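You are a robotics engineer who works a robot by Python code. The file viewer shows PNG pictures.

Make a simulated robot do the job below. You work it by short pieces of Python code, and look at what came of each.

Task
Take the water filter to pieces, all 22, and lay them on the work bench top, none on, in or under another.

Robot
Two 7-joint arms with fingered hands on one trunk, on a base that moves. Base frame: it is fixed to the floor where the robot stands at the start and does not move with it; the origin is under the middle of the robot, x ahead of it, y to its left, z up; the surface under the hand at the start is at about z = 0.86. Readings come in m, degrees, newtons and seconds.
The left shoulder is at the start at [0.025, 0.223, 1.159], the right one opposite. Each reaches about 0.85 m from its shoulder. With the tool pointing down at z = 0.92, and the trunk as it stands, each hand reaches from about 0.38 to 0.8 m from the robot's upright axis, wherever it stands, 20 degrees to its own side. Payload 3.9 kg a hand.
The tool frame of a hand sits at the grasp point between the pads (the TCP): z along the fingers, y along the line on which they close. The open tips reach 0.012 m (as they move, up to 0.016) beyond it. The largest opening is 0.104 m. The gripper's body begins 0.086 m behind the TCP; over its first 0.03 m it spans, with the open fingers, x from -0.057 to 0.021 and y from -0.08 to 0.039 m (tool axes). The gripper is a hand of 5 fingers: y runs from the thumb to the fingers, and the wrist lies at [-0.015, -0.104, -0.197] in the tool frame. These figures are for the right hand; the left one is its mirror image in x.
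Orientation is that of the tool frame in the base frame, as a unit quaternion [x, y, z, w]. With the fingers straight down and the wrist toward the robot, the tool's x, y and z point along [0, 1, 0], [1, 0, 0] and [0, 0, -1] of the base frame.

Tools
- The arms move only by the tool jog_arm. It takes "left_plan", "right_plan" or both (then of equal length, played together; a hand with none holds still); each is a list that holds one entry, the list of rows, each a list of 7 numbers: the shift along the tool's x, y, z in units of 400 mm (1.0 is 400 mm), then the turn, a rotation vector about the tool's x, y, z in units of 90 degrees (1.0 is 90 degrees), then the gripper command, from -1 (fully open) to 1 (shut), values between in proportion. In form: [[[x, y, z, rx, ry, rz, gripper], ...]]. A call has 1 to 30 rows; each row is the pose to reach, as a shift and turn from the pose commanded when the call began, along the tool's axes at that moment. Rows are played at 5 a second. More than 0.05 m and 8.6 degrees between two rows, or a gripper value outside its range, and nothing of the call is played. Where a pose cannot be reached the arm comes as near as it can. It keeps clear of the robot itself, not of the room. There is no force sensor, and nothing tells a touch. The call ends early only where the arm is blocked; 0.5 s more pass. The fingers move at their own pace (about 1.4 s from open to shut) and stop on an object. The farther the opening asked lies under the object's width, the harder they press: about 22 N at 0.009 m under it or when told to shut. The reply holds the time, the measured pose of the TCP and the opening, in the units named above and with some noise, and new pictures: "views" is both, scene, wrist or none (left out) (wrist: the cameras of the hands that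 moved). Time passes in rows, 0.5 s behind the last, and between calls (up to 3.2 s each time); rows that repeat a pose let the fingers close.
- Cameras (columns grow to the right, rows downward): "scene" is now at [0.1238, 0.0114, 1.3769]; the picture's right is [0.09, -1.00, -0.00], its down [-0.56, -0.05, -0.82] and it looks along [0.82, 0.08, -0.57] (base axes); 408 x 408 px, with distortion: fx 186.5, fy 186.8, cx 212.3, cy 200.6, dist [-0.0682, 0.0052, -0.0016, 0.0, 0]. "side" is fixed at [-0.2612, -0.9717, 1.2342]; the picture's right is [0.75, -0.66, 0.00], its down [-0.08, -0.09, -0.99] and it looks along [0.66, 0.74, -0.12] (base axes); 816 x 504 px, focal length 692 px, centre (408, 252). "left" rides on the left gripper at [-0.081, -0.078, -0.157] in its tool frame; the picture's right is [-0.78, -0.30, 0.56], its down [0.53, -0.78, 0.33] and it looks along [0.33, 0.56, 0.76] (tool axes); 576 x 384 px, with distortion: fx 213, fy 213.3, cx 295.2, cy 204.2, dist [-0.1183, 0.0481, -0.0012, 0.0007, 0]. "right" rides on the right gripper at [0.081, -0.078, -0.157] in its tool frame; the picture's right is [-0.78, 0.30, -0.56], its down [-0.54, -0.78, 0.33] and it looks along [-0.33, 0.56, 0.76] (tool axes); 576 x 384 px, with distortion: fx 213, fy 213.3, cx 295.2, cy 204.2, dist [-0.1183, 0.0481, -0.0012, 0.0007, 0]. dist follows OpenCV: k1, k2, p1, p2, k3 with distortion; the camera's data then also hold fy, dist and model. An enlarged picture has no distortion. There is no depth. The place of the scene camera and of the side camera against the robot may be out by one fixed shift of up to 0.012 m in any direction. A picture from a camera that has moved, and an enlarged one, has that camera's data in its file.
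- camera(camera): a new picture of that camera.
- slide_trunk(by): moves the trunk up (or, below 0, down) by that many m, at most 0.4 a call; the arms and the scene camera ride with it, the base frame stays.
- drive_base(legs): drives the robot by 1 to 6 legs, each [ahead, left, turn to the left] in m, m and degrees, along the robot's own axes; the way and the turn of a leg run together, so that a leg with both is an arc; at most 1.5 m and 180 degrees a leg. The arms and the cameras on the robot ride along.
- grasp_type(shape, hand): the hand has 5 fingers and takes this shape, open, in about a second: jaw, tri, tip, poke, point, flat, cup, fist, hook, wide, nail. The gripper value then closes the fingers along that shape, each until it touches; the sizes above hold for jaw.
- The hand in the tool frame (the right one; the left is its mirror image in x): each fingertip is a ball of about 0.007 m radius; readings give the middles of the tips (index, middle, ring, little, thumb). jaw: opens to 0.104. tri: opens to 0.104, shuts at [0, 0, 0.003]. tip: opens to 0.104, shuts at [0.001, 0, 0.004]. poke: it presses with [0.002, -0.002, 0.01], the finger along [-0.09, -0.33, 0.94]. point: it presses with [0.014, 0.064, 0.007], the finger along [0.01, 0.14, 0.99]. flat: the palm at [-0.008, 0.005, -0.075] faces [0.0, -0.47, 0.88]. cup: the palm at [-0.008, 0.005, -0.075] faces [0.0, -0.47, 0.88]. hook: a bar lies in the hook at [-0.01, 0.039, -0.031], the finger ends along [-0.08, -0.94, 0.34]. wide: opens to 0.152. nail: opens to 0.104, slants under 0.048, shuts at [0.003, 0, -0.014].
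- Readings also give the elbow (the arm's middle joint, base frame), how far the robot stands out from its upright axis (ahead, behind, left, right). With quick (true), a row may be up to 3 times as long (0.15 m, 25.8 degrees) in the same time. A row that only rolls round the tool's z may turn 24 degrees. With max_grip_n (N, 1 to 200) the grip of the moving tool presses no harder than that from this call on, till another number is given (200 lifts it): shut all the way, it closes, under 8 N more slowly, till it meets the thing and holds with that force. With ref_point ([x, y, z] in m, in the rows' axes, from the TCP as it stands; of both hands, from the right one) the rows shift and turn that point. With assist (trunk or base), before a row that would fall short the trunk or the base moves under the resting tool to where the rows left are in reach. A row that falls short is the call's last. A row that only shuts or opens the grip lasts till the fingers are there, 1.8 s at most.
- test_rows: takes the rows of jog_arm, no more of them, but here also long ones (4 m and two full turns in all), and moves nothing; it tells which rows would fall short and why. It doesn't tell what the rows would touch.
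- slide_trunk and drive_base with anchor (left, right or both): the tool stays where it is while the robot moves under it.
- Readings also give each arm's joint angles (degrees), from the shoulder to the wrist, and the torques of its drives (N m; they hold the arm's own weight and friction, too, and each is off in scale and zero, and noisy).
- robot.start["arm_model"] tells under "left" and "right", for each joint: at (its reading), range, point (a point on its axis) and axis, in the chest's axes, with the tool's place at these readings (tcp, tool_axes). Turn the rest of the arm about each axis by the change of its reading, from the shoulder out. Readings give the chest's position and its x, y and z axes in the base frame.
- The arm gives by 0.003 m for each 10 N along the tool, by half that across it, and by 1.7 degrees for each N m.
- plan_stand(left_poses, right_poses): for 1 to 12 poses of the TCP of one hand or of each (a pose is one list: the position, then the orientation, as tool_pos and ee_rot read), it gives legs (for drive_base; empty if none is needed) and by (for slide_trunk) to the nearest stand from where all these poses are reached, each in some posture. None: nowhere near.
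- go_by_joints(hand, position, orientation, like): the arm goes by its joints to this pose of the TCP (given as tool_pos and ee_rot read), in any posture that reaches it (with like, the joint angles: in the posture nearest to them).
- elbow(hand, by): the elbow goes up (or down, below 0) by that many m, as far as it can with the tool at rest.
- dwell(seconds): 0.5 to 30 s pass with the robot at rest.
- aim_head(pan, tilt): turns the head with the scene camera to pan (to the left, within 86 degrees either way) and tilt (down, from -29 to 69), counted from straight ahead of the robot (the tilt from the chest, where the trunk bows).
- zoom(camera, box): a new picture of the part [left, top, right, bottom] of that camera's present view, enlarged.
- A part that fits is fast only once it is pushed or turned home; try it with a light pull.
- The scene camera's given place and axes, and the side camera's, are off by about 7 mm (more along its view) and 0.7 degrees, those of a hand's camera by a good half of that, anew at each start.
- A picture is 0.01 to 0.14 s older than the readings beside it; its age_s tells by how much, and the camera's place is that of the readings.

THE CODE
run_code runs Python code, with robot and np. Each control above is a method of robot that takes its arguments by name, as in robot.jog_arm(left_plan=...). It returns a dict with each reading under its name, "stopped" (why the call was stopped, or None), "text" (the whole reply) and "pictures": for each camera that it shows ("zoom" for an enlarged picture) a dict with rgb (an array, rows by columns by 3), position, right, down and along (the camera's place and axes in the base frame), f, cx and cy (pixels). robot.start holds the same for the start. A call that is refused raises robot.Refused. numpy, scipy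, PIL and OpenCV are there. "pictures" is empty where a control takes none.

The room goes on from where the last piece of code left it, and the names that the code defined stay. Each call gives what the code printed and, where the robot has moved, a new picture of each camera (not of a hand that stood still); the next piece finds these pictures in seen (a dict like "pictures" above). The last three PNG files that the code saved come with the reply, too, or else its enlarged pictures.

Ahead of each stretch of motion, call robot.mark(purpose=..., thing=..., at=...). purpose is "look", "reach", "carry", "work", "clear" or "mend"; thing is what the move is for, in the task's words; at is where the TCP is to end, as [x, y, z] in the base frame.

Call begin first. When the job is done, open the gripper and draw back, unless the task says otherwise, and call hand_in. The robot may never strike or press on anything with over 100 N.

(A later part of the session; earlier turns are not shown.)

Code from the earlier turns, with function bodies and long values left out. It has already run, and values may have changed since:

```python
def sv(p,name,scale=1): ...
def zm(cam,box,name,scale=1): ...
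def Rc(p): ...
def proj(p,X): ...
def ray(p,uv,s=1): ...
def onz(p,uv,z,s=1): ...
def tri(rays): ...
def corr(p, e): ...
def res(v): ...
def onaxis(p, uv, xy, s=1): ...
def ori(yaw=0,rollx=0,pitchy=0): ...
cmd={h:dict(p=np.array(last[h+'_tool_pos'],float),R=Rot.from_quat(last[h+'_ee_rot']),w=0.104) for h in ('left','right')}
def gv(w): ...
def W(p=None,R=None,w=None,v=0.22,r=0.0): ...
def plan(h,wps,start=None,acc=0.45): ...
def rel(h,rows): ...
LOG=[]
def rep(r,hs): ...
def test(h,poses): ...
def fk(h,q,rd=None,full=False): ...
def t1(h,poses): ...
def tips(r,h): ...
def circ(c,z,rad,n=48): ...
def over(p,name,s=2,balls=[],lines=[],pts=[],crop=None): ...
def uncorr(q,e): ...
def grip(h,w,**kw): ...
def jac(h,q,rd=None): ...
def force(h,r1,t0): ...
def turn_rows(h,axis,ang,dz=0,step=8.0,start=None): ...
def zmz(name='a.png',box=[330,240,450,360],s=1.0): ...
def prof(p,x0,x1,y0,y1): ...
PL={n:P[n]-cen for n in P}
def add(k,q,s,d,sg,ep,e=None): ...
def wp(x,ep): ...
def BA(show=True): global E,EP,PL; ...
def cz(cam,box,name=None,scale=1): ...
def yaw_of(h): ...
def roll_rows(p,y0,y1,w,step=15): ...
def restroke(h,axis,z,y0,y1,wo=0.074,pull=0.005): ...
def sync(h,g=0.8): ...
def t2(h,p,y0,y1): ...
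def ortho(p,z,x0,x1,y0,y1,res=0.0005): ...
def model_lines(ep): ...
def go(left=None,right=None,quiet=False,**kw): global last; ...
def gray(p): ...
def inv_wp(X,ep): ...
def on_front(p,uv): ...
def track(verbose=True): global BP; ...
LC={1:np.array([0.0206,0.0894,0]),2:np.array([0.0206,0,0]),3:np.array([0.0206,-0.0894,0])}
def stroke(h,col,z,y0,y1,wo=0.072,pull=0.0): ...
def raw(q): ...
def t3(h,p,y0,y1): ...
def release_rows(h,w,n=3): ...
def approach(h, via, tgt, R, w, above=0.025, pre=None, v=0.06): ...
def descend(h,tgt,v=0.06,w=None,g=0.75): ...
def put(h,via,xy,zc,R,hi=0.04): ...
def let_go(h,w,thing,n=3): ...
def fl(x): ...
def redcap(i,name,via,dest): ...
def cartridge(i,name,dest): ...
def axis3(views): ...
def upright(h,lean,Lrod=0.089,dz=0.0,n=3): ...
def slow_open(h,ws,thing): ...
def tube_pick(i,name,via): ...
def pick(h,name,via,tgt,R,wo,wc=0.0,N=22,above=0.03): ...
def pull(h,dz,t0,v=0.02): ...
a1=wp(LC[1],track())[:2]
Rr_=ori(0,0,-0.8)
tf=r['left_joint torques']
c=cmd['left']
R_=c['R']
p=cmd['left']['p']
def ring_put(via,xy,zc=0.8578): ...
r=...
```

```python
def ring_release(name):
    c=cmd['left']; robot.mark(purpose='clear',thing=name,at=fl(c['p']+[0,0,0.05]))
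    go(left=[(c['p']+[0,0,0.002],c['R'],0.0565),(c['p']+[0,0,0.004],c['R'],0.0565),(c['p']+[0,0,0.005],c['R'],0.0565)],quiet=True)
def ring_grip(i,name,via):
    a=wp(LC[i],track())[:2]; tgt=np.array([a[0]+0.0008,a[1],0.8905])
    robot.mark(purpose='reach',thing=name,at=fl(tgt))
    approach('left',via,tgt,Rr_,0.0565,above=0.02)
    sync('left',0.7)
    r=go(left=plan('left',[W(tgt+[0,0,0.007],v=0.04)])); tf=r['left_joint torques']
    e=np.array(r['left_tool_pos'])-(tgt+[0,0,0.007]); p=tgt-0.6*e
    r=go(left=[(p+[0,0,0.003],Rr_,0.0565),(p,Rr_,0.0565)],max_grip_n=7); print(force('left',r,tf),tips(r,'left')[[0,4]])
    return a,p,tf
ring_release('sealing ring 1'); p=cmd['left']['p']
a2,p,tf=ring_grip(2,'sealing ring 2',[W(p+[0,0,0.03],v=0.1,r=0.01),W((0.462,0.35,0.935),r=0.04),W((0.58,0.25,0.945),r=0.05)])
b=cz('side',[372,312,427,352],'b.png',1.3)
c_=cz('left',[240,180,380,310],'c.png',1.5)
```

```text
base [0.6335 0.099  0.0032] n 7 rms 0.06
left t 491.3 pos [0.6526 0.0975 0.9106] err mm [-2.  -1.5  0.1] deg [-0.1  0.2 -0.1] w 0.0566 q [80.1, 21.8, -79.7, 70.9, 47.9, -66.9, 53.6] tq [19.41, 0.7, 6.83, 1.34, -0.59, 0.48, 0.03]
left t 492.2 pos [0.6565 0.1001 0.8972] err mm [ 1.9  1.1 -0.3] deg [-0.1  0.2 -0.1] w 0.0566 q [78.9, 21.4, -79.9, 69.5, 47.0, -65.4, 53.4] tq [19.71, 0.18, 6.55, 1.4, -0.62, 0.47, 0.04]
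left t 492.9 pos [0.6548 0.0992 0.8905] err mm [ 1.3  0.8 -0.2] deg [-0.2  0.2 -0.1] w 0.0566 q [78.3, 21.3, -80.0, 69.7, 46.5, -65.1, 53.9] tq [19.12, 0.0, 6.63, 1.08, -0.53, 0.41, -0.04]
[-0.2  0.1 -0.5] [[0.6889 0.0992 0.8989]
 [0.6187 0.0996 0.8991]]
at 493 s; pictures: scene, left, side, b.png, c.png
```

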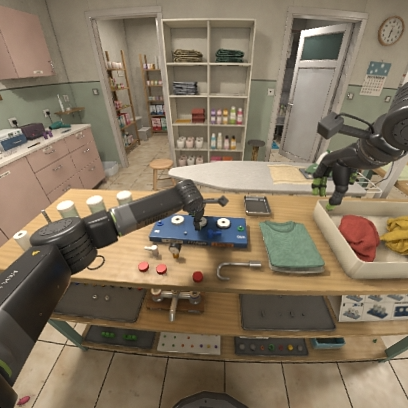

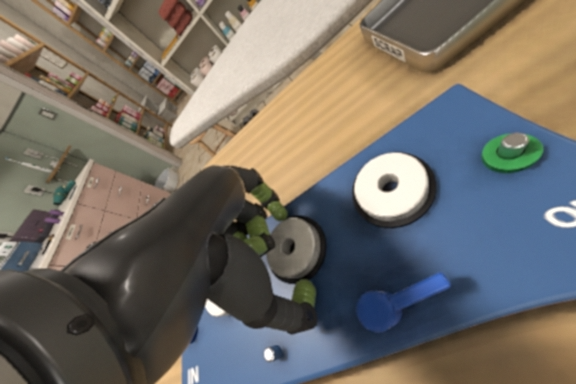

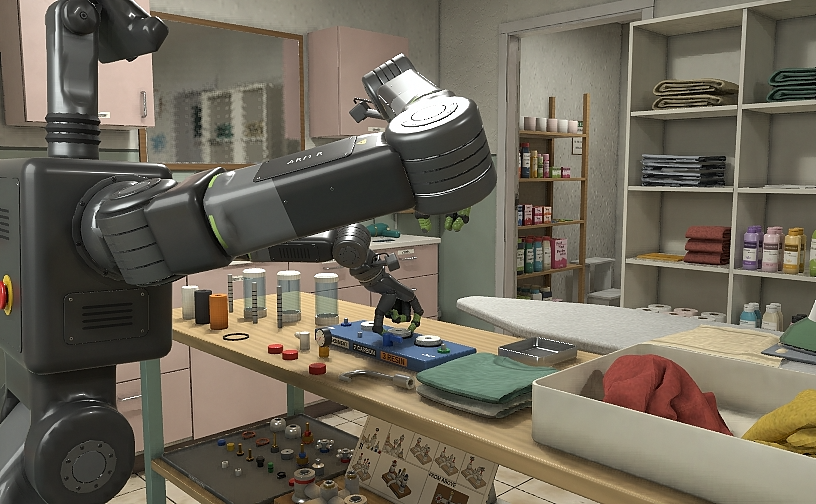

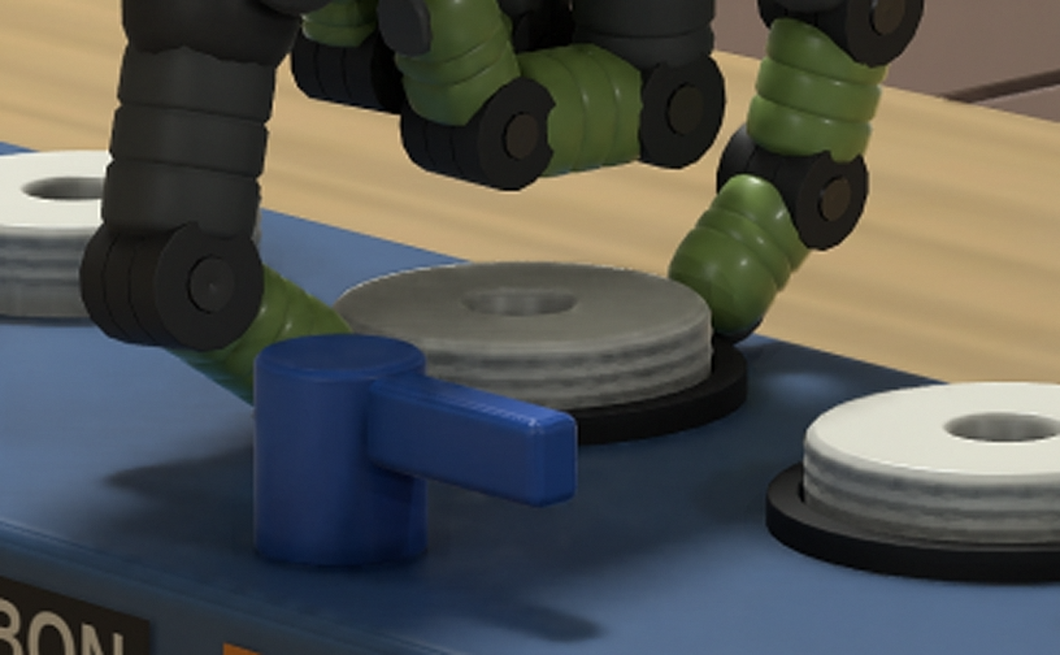

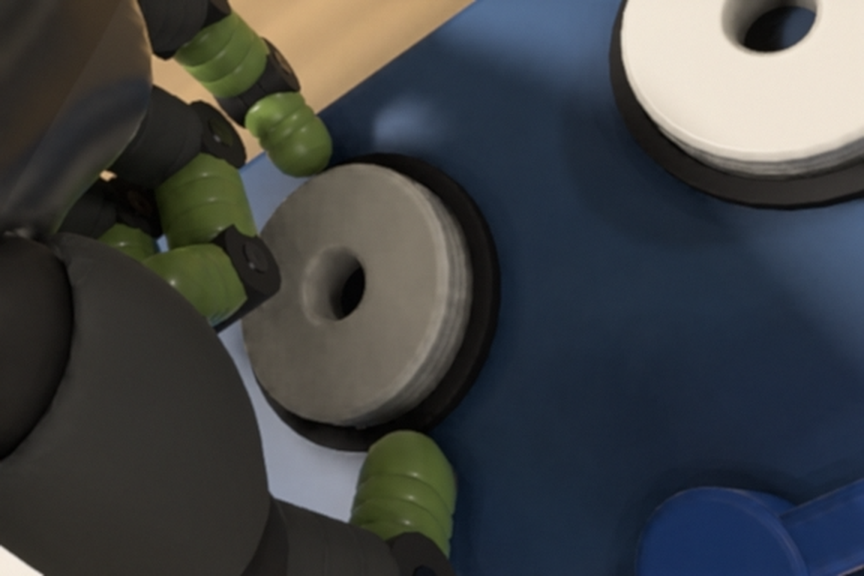

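```python
import inspect
r=go(left=[(p-[0,0,.0015],Rr_,0.051),(p-[0,0,.003],Rr_,0.045),(p-[0,0,.003],Rr_,0.0)],max_grip_n=7)
print(force('left',r,tf),tips(r,'left')[[0,4]], r['left_fingertips'])
q=cz('left',[200,150,420,330],'a.png')
```

```text
left t 493.9 pos [0.6543 0.0991 0.8899] err mm [0.8 0.7 2.2] deg [-0.2  0.1 -0.2] w 0.0547 q [78.1, 21.3, -80.0, 69.6, 46.2, -64.8, 54.0] tq [17.26, 0.54, 5.41, 0.99, -0.21, 0.11, 0.01]
[-1.   0.1 -3.5] [[0.6871 0.099  0.899 ]
 [0.6213 0.0991 0.8998]] [[0.0, 0.0329, -0.0087], [0.009, -0.0042, -0.0537], [0.025, -0.0071, -0.0613], [0.0359, -0.0072, -0.0664], [-0.0001, -0.0329, -0.0103]]
at 494 s; pictures: scene, side, a.png
```

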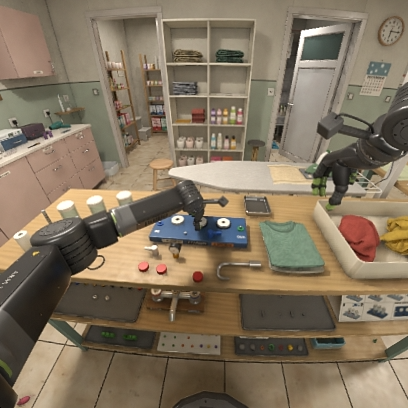

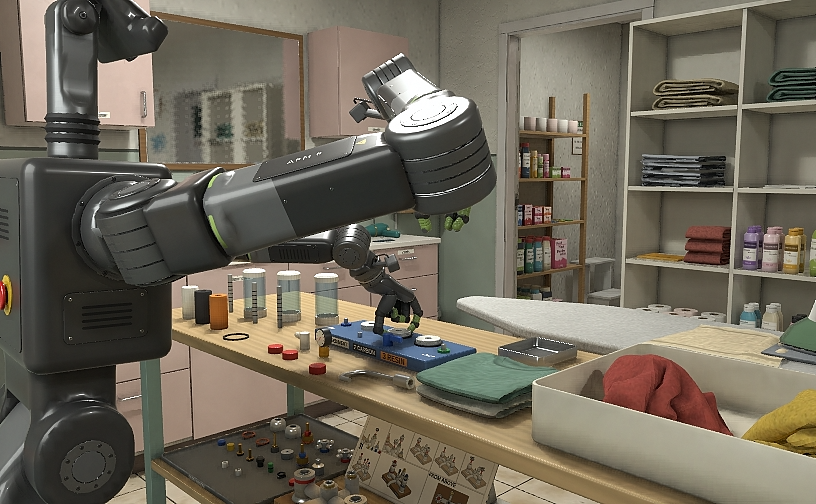

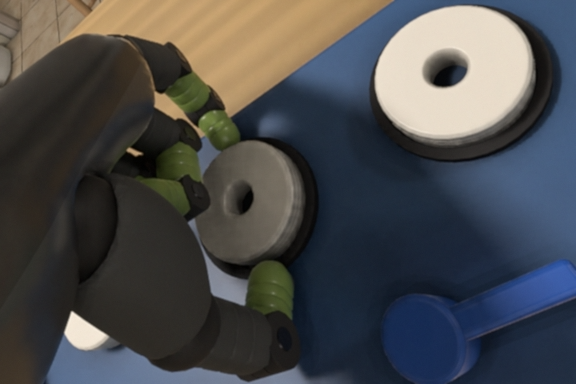

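```python
import re
for t in LOG[-22:]:
    m=re.search(r'left_tool_pos[^\]]*\]',t); f=re.search(r'left_fingertips.*?\]\]',t); w=re.search(r'left_gripper[^,\n]*',t)
    print(t[:20].replace('\n',' '), m and m.group(0), f and f.group(0)[:45], f and f.group(0)[-30:], w and w.group(0))
print(LOG[-1][:1200])
q=cz('side',[360,295,440,345],'a.png')
```

```text
time_s: 462.9 left_t left_tool_pos: [0.5114, 0.1615, 0.9004] left_fingertips: [[-0.0098, 0.0277, 0.0035],  1], [-0.0004, -0.0276, 0.003]] None
time_s: 464.9 left_t left_tool_pos: [0.6531, 0.1881, 0.9263] left_fingertips: [[-0.0087, 0.0418, 0.0042],  1], [-0.0004, -0.042, 0.0023]] None
time_s: 465.9 left_t left_tool_pos: [0.6531, 0.1884, 0.9047] left_fingertips: [[-0.0087, 0.0418, 0.0042],  1], [-0.0004, -0.042, 0.0023]] None
time_s: 466.5 left_t left_tool_pos: [0.6535, 0.1877, 0.9019] left_fingertips: [[-0.0087, 0.0418, 0.0042],  1], [-0.0004, -0.042, 0.0023]] None
time_s: 467.6 left_t left_tool_pos: [0.6533, 0.1869, 0.9021] left_fingertips: [[-0.0095, 0.0302, 0.0046],  5], [0.0003, -0.0325, 0.0023]] None
time_s: 469.0 left_t left_tool_pos: [0.653, 0.1891, 0.9111] left_fingertips: [[-0.0081, 0.0243, 0.0033],  ], [-0.0011, -0.0212, 0.0006]] None
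time_s: 469.9 left_t left_tool_pos: [0.6535, 0.1885, 0.9199] left_fingertips: [[-0.0091, 0.0362, 0.0035],  ], [-0.0001, -0.0373, 0.0027]] None
time_s: 472.2 left_t left_tool_pos: [0.653, 0.1884, 0.9107] left_fingertips: [[-0.001, 0.0373, 0.0024], [ 62], [-0.0004, -0.04, 0.0014]] None
time_s: 473.3 left_t left_tool_pos: [0.653, 0.1885, 0.9106] left_fingertips: [[0.0003, 0.0339, -0.0095],  ], [0.0001, -0.0351, -0.0104]] None
time_s: 474.7 left_t left_tool_pos: [0.6538, 0.1882, 0.8892] left_fingertips: [[-0.0005, 0.034, -0.0091],  ], [0.0001, -0.0351, -0.0104]] None
time_s: 475.9 left_t left_tool_pos: [0.6537, 0.1882, 0.8891] left_fingertips: [[0.0002, 0.0326, -0.0107],  , [-0.0001, -0.0338, -0.0118]] None
time_s: 476.8 left_t left_tool_pos: [0.653, 0.1889, 0.8933] left_fingertips: [[0.0002, 0.0326, -0.0107],  , [-0.0001, -0.0338, -0.0118]] None
time_s: 478.5 left_t left_tool_pos: [0.6541, 0.1896, 0.9209] left_fingertips: [[-0.0038, 0.0173, -0.014],  ], [-0.002, -0.0225, -0.0154]] None
time_s: 481.2 left_t left_tool_pos: [0.6555, 0.188, 0.8885] left_fingertips: [[-0.0002, 0.0348, -0.0076], , [-0.0003, -0.0351, -0.0109]] None
time_s: 482.2 left_t left_tool_pos: [0.6547, 0.188, 0.8898] left_fingertips: [[-0.0003, 0.0329, -0.0096], , [-0.0001, -0.0325, -0.0111]] None
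time_s: 483.7 left_t left_tool_pos: [0.6539, 0.1869, 0.9094] left_fingertips: [[0.0, 0.0326, -0.0089], [0. , [-0.0004, -0.0325, -0.0115]] None
time_s: 486.9 left_t left_tool_pos: [0.4512, 0.4253, 0.8591] left_fingertips: [[0.0, 0.0326, -0.0089], [0. , [-0.0004, -0.0325, -0.0115]] None
time_s: 487.9 left_t left_tool_pos: [0.4513, 0.4252, 0.8613] left_fingertips: [[0.001, 0.0347, -0.0074], [ ], [0.0003, -0.0337, -0.0094]] None
time_s: 491.3 left_t left_tool_pos: [0.6526, 0.0975, 0.9106] left_fingertips: [[0.0, 0.0342, -0.008], [0.0 22], [0.0003, -0.036, -0.009]] None
time_s: 492.2 left_t left_tool_pos: [0.6565, 0.1001, 0.8972] left_fingertips: [[0.0, 0.0342, -0.008], [0.0 22], [0.0003, -0.036, -0.009]] None
time_s: 492.9 left_t left_tool_pos: [0.6548, 0.0992, 0.8905] left_fingertips: [[0.0, 0.0342, -0.008], [0.0 22], [0.0003, -0.036, -0.009]] None
time_s: 493.9 left_t left_tool_pos: [0.6543, 0.0991, 0.8899] left_fingertips: [[0.0, 0.0329, -0.0087], [0. , [-0.0001, -0.0329, -0.0103]] None
time_s: 493.9
left_tool_pos: [0.6543, 0.0991, 0.8899]
left_ee_rot: [0.708, 0.706, 0.003, 0.006]
left_width: 0.0547
left_shape: nail
left_fingertips: [[0.0, 0.0329, -0.0087], [0.009, -0.0042, -0.0537], [0.025, -0.0071, -0.0613], [0.0359, -0.0072, -0.0664], [-0.0001, -0.0329, -0.0103]]
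left_joint angles: [78.1, 21.3, -80.0, 69.6, 46.2, -64.8, 54.0]
left_joint torques: [17.26, 0.54, 5.41, 0.99, -0.21, 0.11, 0.01]
left_elbow: [0.3272, 0.3235, 1.0919]
right_tool_pos: [0.4701, -0.2129, 1.1528]
right_ee_rot: [0.705, 0.709, 0.001, -0.001]
right_width: 0.0426
right_shape: tri
right_fingertips: [[0.0096, 0.0282, 0.0036], [-0.0085, 0.029, 0.0037], [-0.0256, -0.0062, -0.0565], [-0.0358, -0.0079, -0.0621], [-0.0007, -0.028, 0.0018]]
right_joint angles: [114.6, 53.4, -82.5, 111.8, -99.8, 88.9, -122.3]
right_joint torques: [11.18, -3.07, 6.07, -1.66, -0.65, -0.42, 0.21]
right_elbow: [0.218, -0.4755, 1.2512]
left joints allow a turn about the tool's z of: [80.0, -70.0]
trunk travel left (down, up): [-0.283, 0.108]
robot x, y, heading: [0.001, -0.0004, 0.3]
stands out: [0.721, 0.376, 0.396, 0.544]
chest position: [-0.0162, -0.0003, 1.1685]
chest axes: [[0.999, 0.0001, -0.0449], [0.0, 1.0, 0.0008],
at 494 s; pictures: a.png
```

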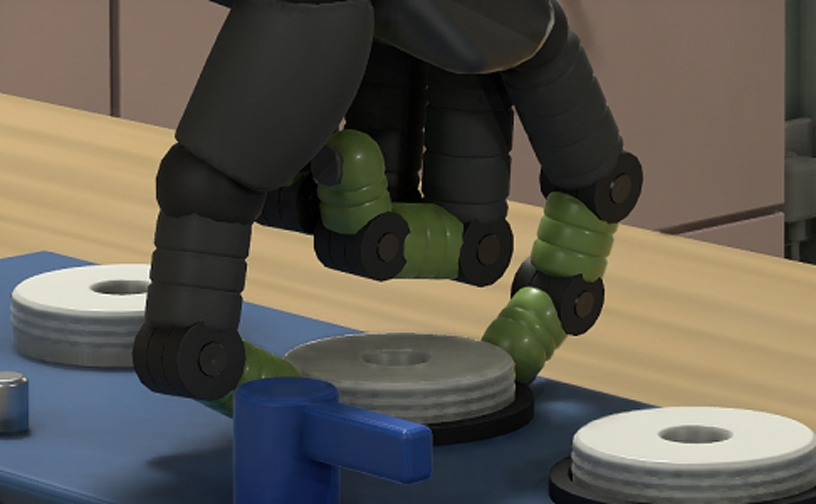

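```python
robot.mark(purpose='carry',thing='black ring 2',at=[0.452,0.335,0.858])
p0=np.array([p[0],p[1]+0.0003,0.8895])
r=go(left=[(p0+[0,0,d],Rr_,0.0) for d in (0.002,0.005,0.011,0.018,0.024)])
print(force('left',r,tf),r['left_fingertips'][0],r['left_fingertips'][4])
q=cz('side',[360,285,440,345],'a.png'); q=cz('left',[200,150,420,330],'b.png')
```

```text
left t 495.4 pos [0.6549 0.0996 0.9135] err mm [1.4 0.9 0. ] deg [-0.2  0.1 -0.2] w 0.0539 q [79.9, 21.8, -78.7, 70.8, 47.7, -67.4, 53.0] tq [19.83, 0.32, 6.98, 1.13, -0.51, 0.3, -0.07]
[-1.5  0.6  1. ] [-0.0012, 0.0315, -0.009] [0.0005, -0.0328, -0.0098]
at 495 s; pictures: scene, left, side, a.png, b.png
```

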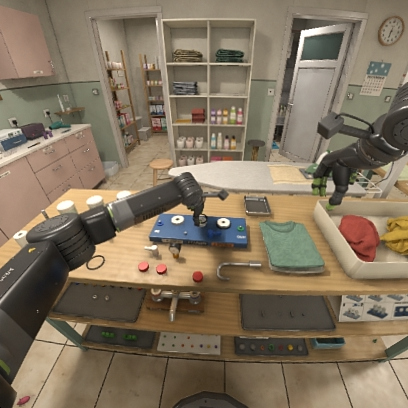

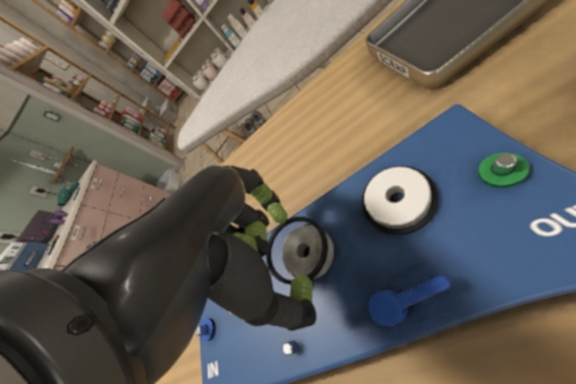

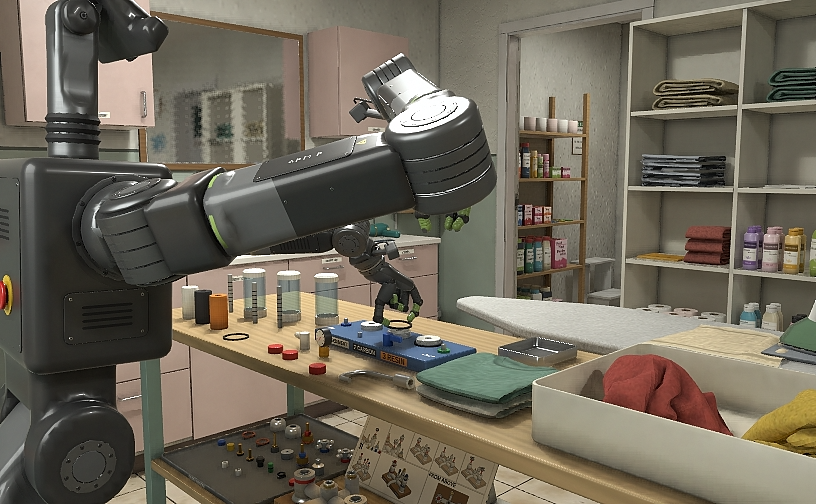

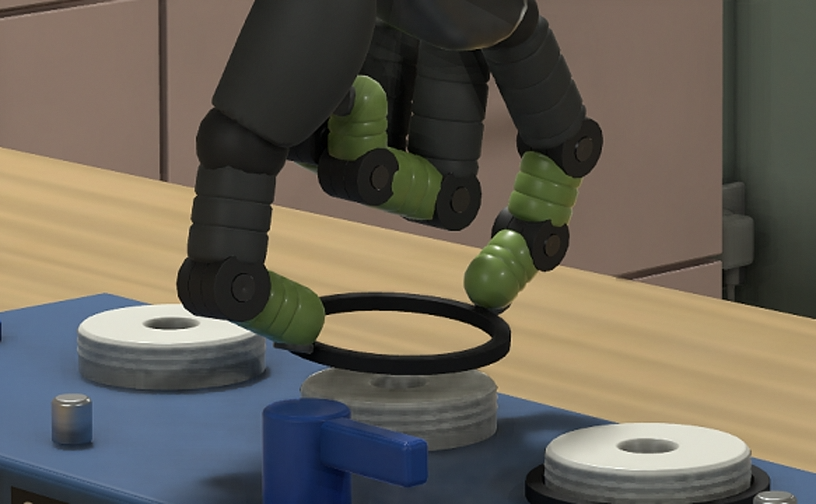

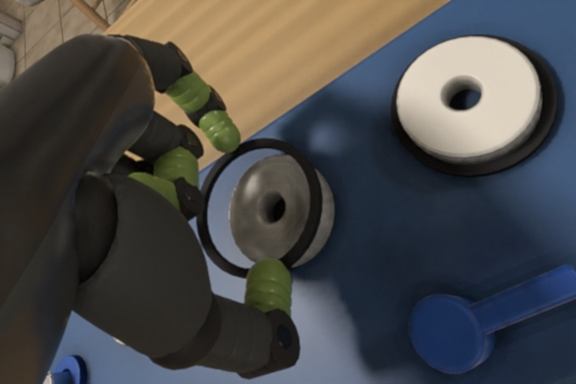

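```python
r=ring_put([W((0.654,0.105,0.930),r=0.012,v=0.1),W((0.585,0.29,0.930),r=0.05,v=0.2),W((0.465,0.335,0.912),r=0.02,v=0.2)],(0.452,0.337))
q=cz('side',[215,305,305,361],'a.png'); q=cz('left',[180,130,420,330],'b.png')
```

```text
left t 498.6 pos [0.4528 0.3388 0.861 ] err mm [0.8 1.8 3.2] deg [-0.2 -0.2 -0.2] w 0.0536 q [64.3, 75.7, -79.6, 116.4, 45.3, -51.9, 55.1] tq [7.72, 3.86, 5.53, 0.71, -0.15, 0.23, 0.0]
[-0.0012, 0.0315, -0.009] [-0.0004, -0.033, -0.0104]
at 499 s; pictures: scene, left, side, a.png, b.png
```

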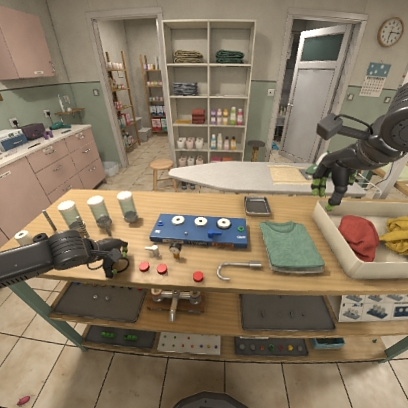

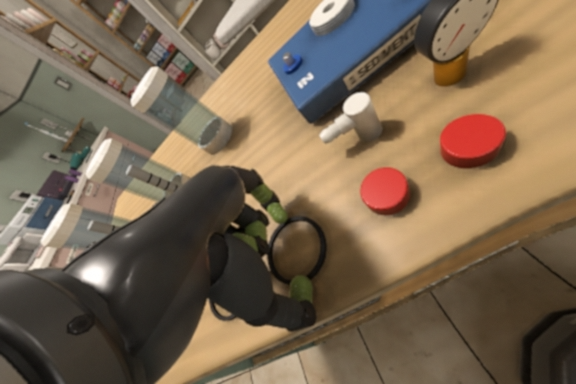

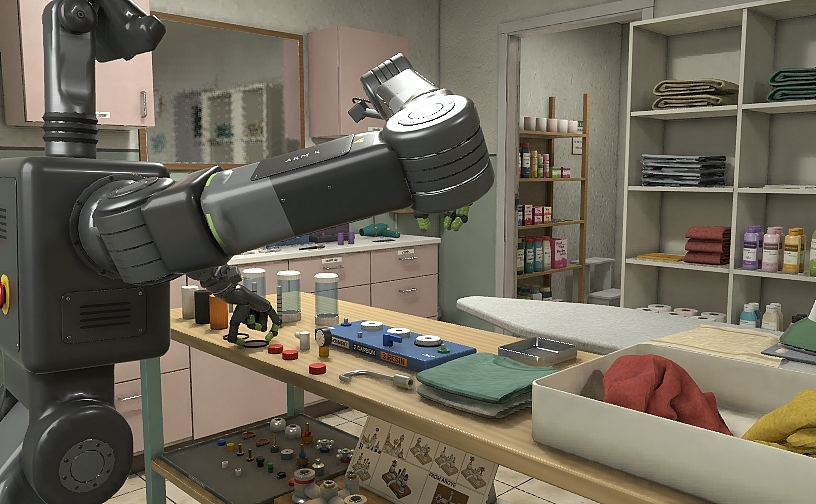

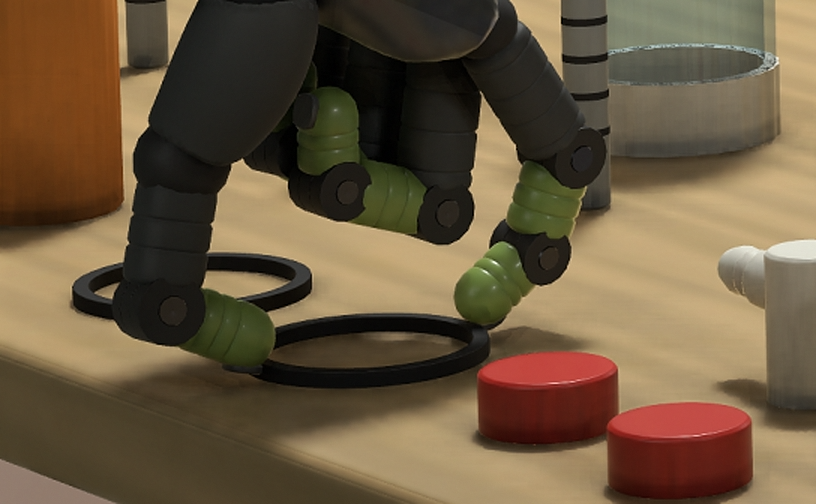

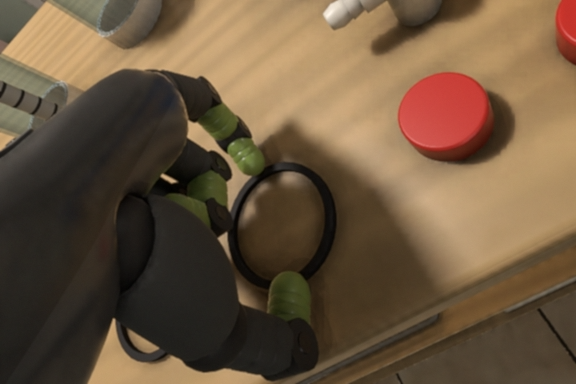

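```python
c=cmd['left']; r=go(left=[(c['p']-[0,0,0.0025],c['R'],0.0)])
ring_release('black ring 2')
BP=track(); aw=wp(PL['inl'],BP)[:2]; print(BP,aw)
robot.mark(purpose='reach',thing='blue washer',at=[float(aw[0]),float(aw[1]),0.887])
r=go(left=plan('left',[W((0.453,0.337,0.895),r=0.015,v=0.12),W((0.50,0.315,0.935),r=0.03,w=0.05),W((aw[0]-0.01,aw[1]+0.005,0.935),r=0.015,w=0.036),W((aw[0],aw[1],0.913),v=0.1,w=0.035)]))
print(r['left_fingertips'],tips(r,'left')[[0,4]])
q=cz('side',[315,295,395,345],'a.png'); qa=q; qb=cz('left',[200,170,400,330],'b.png')
```

```text
left t 499.0 pos [0.453  0.3388 0.8606] err mm [1.  1.8 5.3] deg [-0.2 -0.2 -0.2] w 0.0533 q [64.2, 75.8, -79.6, 116.3, 45.1, -51.7, 55.2] tq [5.9, 4.74, 4.12, 0.57, -0.04, -0.09, -0.05]
base [0.6335 0.099  0.0032] n 7 rms 0.06
[0.6335 0.099  0.0032] [0.633  0.2534]
left t 502.3 pos [0.6323 0.2549 0.9138] err mm [-0.7  1.5  0.8] deg [-0.1  0.2 -0. ] w 0.0359 q [77.2, 42.8, -75.6, 80.3, 54.5, -61.9, 41.6] tq [17.58, 2.23, 7.36, 1.34, -0.51, 0.59, 0.01]
[[-0.0016, 0.0249, -0.014], [0.0085, -0.0038, -0.0481], [0.025, -0.0065, -0.0562], [0.0363, -0.0088, -0.0618], [-0.0004, -0.026, -0.0155]] [[0.6571 0.2533 0.928 ]
 [0.6061 0.2545 0.929 ]]
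at 502 s; pictures: scene, left, side, a.png, b.png
```

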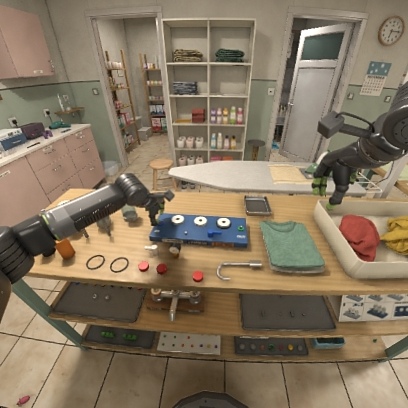

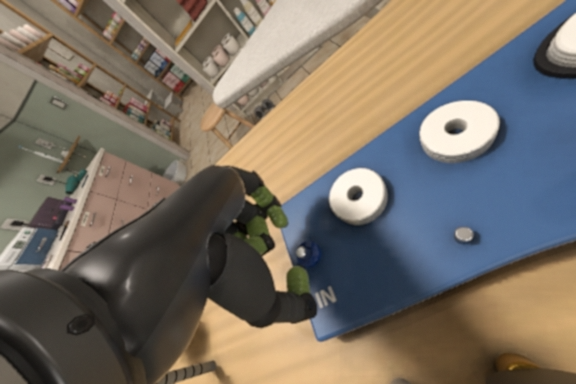

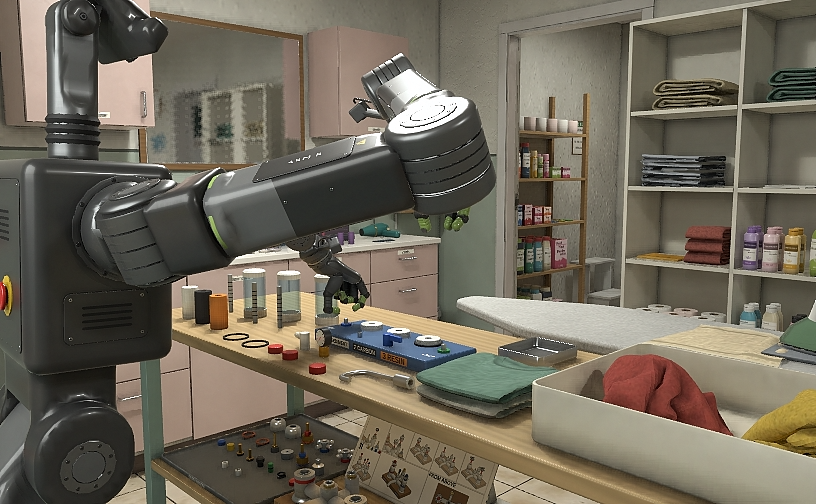

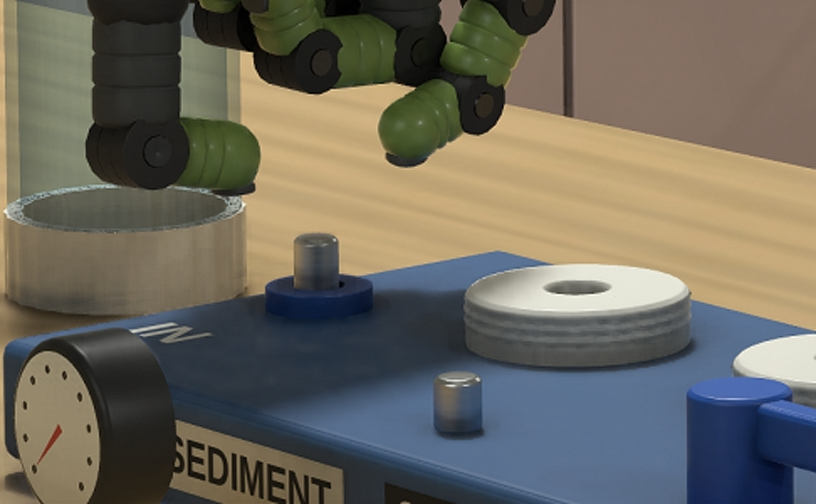

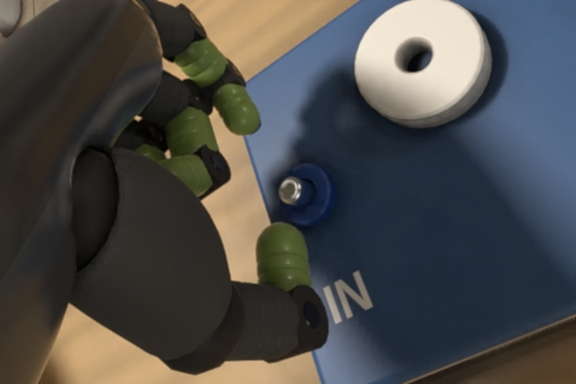

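```python
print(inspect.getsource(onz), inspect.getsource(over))
print(onz(qa,319,290,0.8965), onz(qb,303,193,0.8965))
print(onz(qa,316,240,0.908), onz(qb,291,190,0.908))
qb=cz('left',[280,225,340,275],'b.png'); qa=cz('side',[332,312,362,332],'a.png')
```

```text
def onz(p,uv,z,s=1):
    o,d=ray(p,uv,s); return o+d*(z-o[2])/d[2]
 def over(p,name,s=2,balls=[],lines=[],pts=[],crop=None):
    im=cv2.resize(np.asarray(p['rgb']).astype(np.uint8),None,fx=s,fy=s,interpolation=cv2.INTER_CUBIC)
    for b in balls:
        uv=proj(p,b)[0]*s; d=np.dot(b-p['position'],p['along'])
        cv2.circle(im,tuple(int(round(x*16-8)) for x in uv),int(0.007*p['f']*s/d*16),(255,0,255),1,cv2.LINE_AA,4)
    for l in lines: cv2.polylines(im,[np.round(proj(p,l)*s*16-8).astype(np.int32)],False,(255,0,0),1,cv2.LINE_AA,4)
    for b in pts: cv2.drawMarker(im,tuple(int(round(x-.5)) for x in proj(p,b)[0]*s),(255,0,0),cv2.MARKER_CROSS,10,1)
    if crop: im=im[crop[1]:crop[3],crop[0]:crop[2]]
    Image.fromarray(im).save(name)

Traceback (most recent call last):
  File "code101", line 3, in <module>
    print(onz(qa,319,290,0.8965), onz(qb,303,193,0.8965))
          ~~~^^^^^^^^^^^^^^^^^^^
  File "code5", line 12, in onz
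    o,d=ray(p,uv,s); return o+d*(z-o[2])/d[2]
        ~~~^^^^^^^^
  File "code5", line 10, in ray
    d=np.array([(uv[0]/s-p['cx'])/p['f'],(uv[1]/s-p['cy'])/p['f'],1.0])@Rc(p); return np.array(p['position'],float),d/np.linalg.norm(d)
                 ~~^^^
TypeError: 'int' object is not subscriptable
at 502 s; pictures: none, as the robot has not moved
```

```python
print(onz(qa,(319,290),0.8965), onz(qb,(303,193),0.8965))
print(onz(qa,(316,240),0.908), onz(qb,(291,190),0.908))
qb=cz('left',[275,228,341,272]); qa=cz('side',[330,312,362,332])
th=np.linspace(0,2*np.pi,50)
circ=lambda c,rr,z: np.c_[c[0]+rr*np.cos(th),c[1]+rr*np.sin(th),z+0*th]
over(qa,'a.png',1,lines=[circ(aw,0.012,0.8965),circ(aw,0.012,0.892),circ(aw,0.005,0.908)])
over(qb,'b.png',1,lines=[circ(aw,0.012,0.8965),circ(aw,0.012,0.892),circ(aw,0.005,0.908)])
```

```text
[0.6318 0.2517 0.8965] [0.6332 0.2551 0.8965]
[0.6305 0.2509 0.908 ] [0.6318 0.2541 0.908 ]
at 502 s; pictures: a.png, b.png
```

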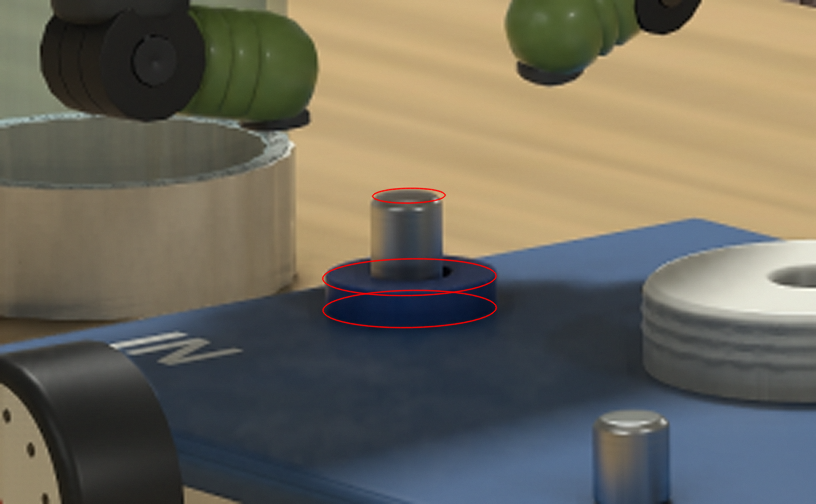

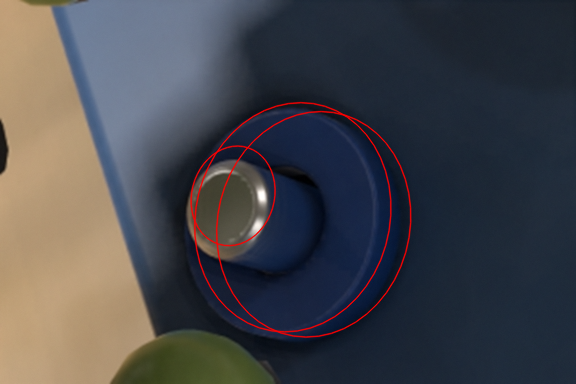

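```python
tgt=np.array([0.6334,0.2550,0.8865])
sync('left',0.7)
r=go(left=plan('left',[W(tgt+[0,0,0.008],v=0.05)])); tf=r['left_joint torques']
e=np.array(r['left_tool_pos'])-(tgt+[0,0,0.008]); p=tgt-0.6*e
r=go(left=[(p+[0,0,0.003],Rr_,0.035),(p-[0,0,0.001],Rr_,0.035)],max_grip_n=5); print(force('left',r,tf),tips(r,'left')[[0,4]])
qb=cz('left',[255,195,355,275],'b.png'); qa=cz('side',[322,305,372,336],'a.png')
```

```text
left t 503.4 pos [0.6355 0.2554 0.893 ] err mm [ 2.1  0.4 -1.5] deg [-0.2  0.2 -0. ] w 0.0347 q [76.0, 42.3, -77.2, 78.8, 53.7, -59.0, 42.1] tq [17.72, 1.51, 7.19, 0.66, -0.5, 0.56, 0.01]
left t 504.3 pos [0.6346 0.2563 0.8856] err mm [ 2.5  1.5 -0.8] deg [-0.1  0.2 -0. ] w 0.0347 q [75.1, 42.2, -77.3, 78.5, 53.1, -58.2, 42.4] tq [17.54, 1.59, 7.23, 0.81, -0.34, 0.55, -0.08]
[-0.8 -0.3  0.3] [[0.66   0.2536 0.8994]
 [0.6096 0.2555 0.9003]]
at 504 s; pictures: scene, left, side, b.png, a.png
```

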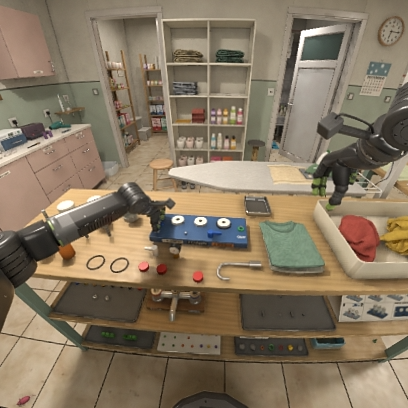

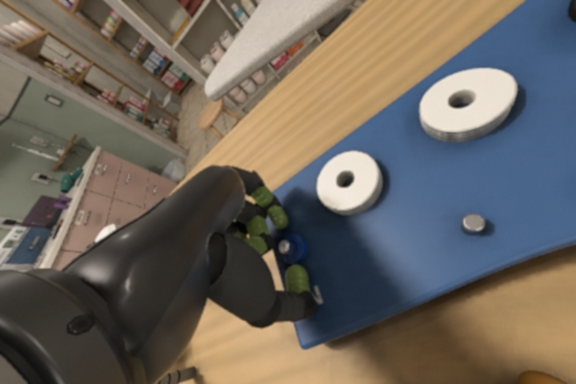

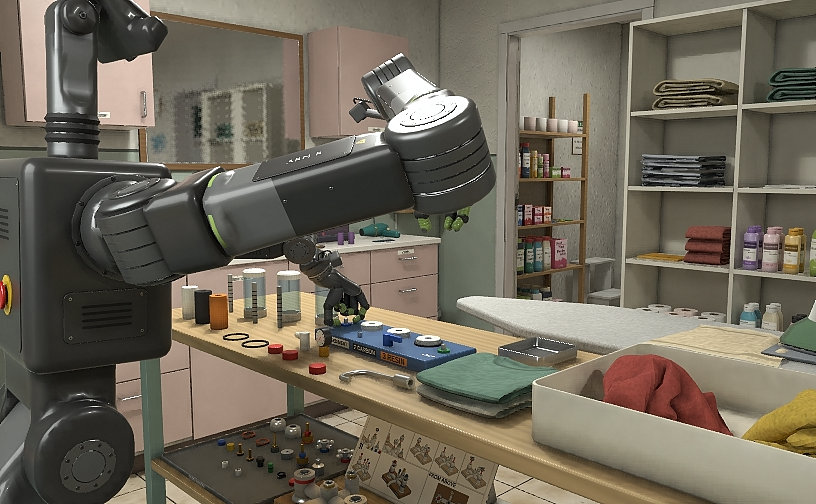

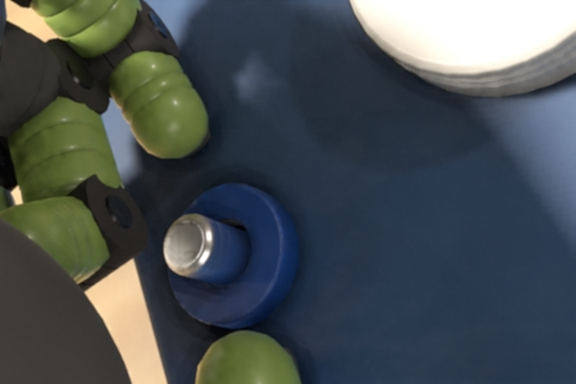

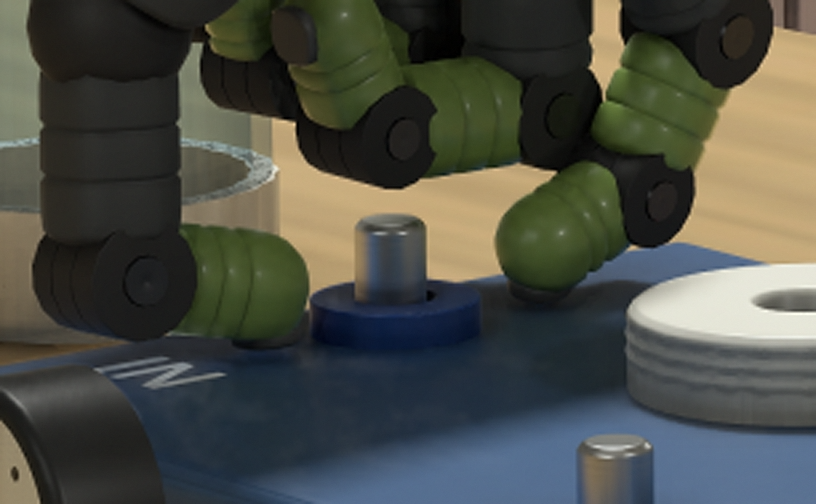

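```python
p2=p+[-0.0012,0,-0.0028]
r=go(left=[(p2,Rr_,0.031),(p2,Rr_,0.0)],max_grip_n=5); print(force('left',r,tf),tips(r,'left')[[0,4]],r['left_fingertips'][0],r['left_fingertips'][4])
qb=cz('left',[255,195,355,275],'b.png'); qa=cz('side',[322,305,372,336],'a.png')
```

```text
left t 506.0 pos [0.6328 0.2538 0.8837] err mm [ 1.9 -1.  -0.9] deg [-0.2  0.2 -0. ] w 0.0185 q [75.0, 42.3, -77.3, 78.8, 52.9, -58.2, 42.7] tq [17.27, 1.67, 6.86, 0.63, -0.26, 0.22, -0.07]
[-2.3  0.3  0.1] [[0.6488 0.2512 0.8966]
 [0.6145 0.2503 0.8984]] [-0.0026, 0.0161, -0.0127] [-0.0035, -0.0181, -0.0149]
at 506 s; pictures: scene, left, side, b.png, a.png
```

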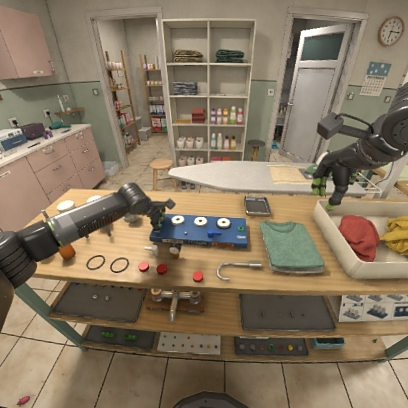

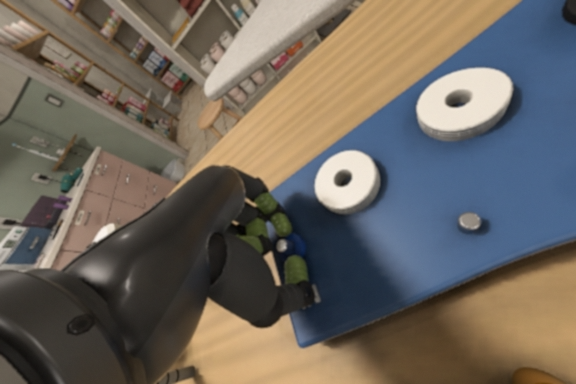

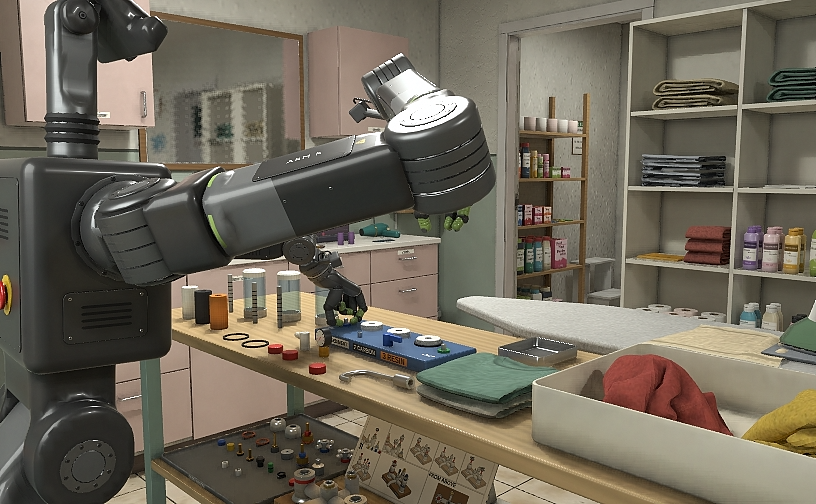

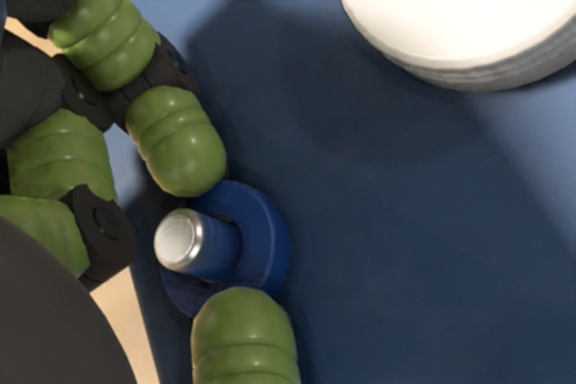

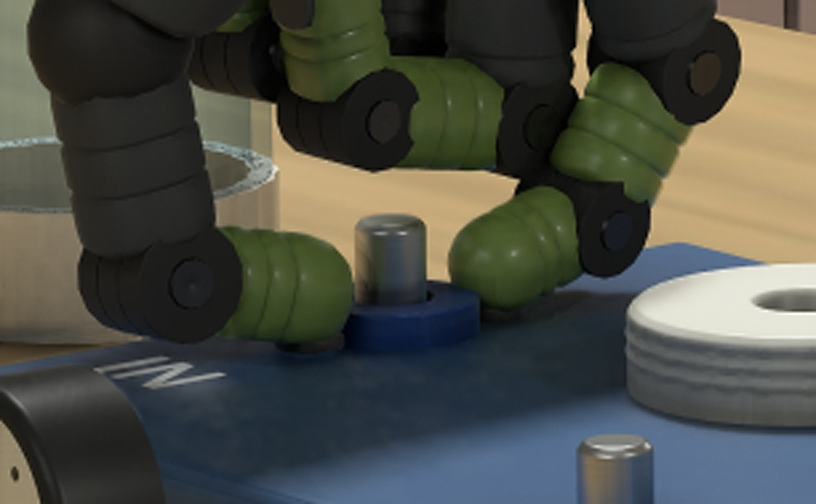

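```python
robot.mark(purpose='carry',thing='blue washer',at=[0.62,0.32,0.853])
p0=np.array([p2[0]+0.0006,p2[1]-0.0003,0.8840])
r=go(left=[(p0+[0,0,d],Rr_,0.0) for d in (0.003,0.008,0.015,0.022,0.028)])
print(force('left',r,tf),r['left_fingertips'][0],r['left_fingertips'][4])
qb=cz('left',[255,195,355,275],'b.png'); qa=cz('side',[322,297,372,328],'a.png')
```

```text
left t 507.5 pos [0.6342 0.2539 0.9115] err mm [ 2.7 -0.6 -0.5] deg [-0.2  0.2 -0. ] w 0.0181 q [77.1, 42.7, -76.1, 80.0, 54.5, -61.3, 41.7] tq [18.63, 2.12, 7.48, 1.31, -0.35, 0.39, -0.05]
[-2.7  0.3  2.4] [-0.0026, 0.0161, -0.0127] [-0.0022, -0.0186, -0.0155]
at 508 s; pictures: scene, left, side, b.png, a.png
```

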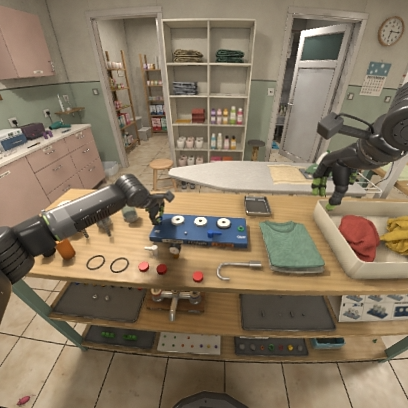

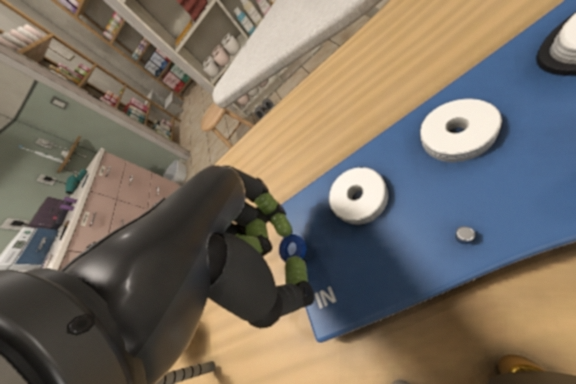

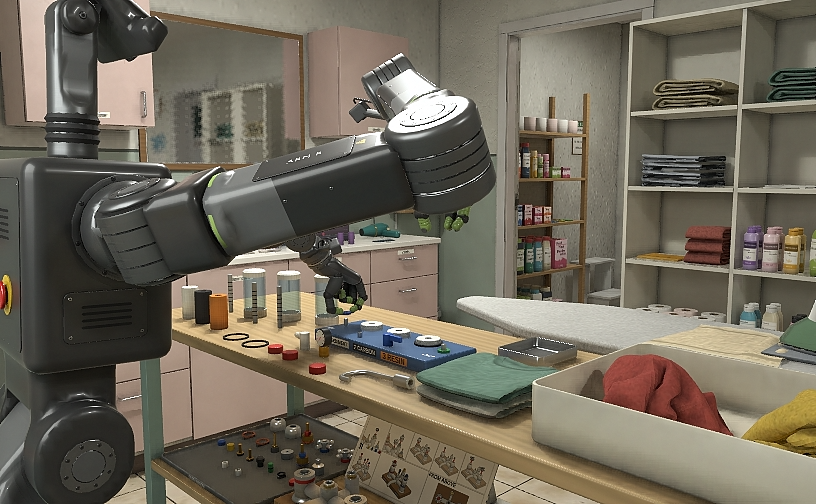

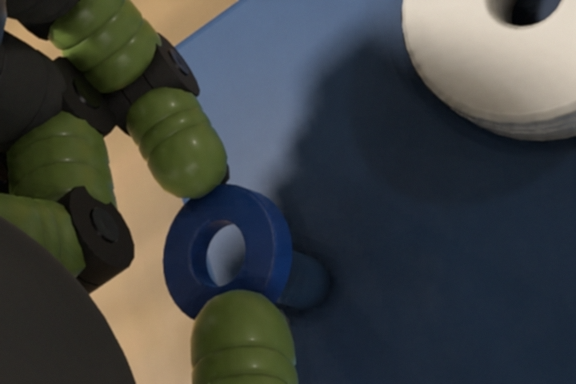

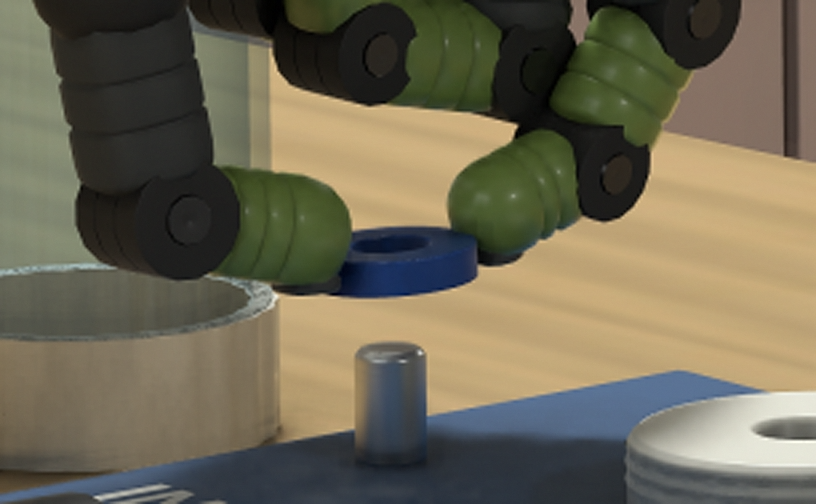

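```python
r=go(left=plan('left',[W((0.630,0.262,0.917),r=0.01,v=0.1),W((0.613,0.314,0.905),r=0.02,v=0.15),W((0.612,0.316,0.875),v=0.12),W((0.612,0.316,0.862),v=0.08),W((0.612,0.316,0.853),v=0.03)],acc=0.35))
print(r['left_fingertips'][0],r['left_fingertips'][4])
qb=cz('left',[235,175,375,295],'b.png'); qa=cz('side',[295,305,355,342],'a.png')
```

```text
left t 509.2 pos [0.6143 0.3157 0.8543] err mm [ 2.3 -0.3  1.3] deg [-0.2 -0.1 -0.2] w 0.0184 q [70.8, 49.9, -77.1, 80.0, 54.9, -51.6, 38.0] tq [14.19, 3.7, 6.15, 0.63, -0.3, 0.17, -0.09]
[-0.0026, 0.0161, -0.0127] [-0.0024, -0.0177, -0.0154]
at 509 s; pictures: scene, left, side, b.png, a.png
```

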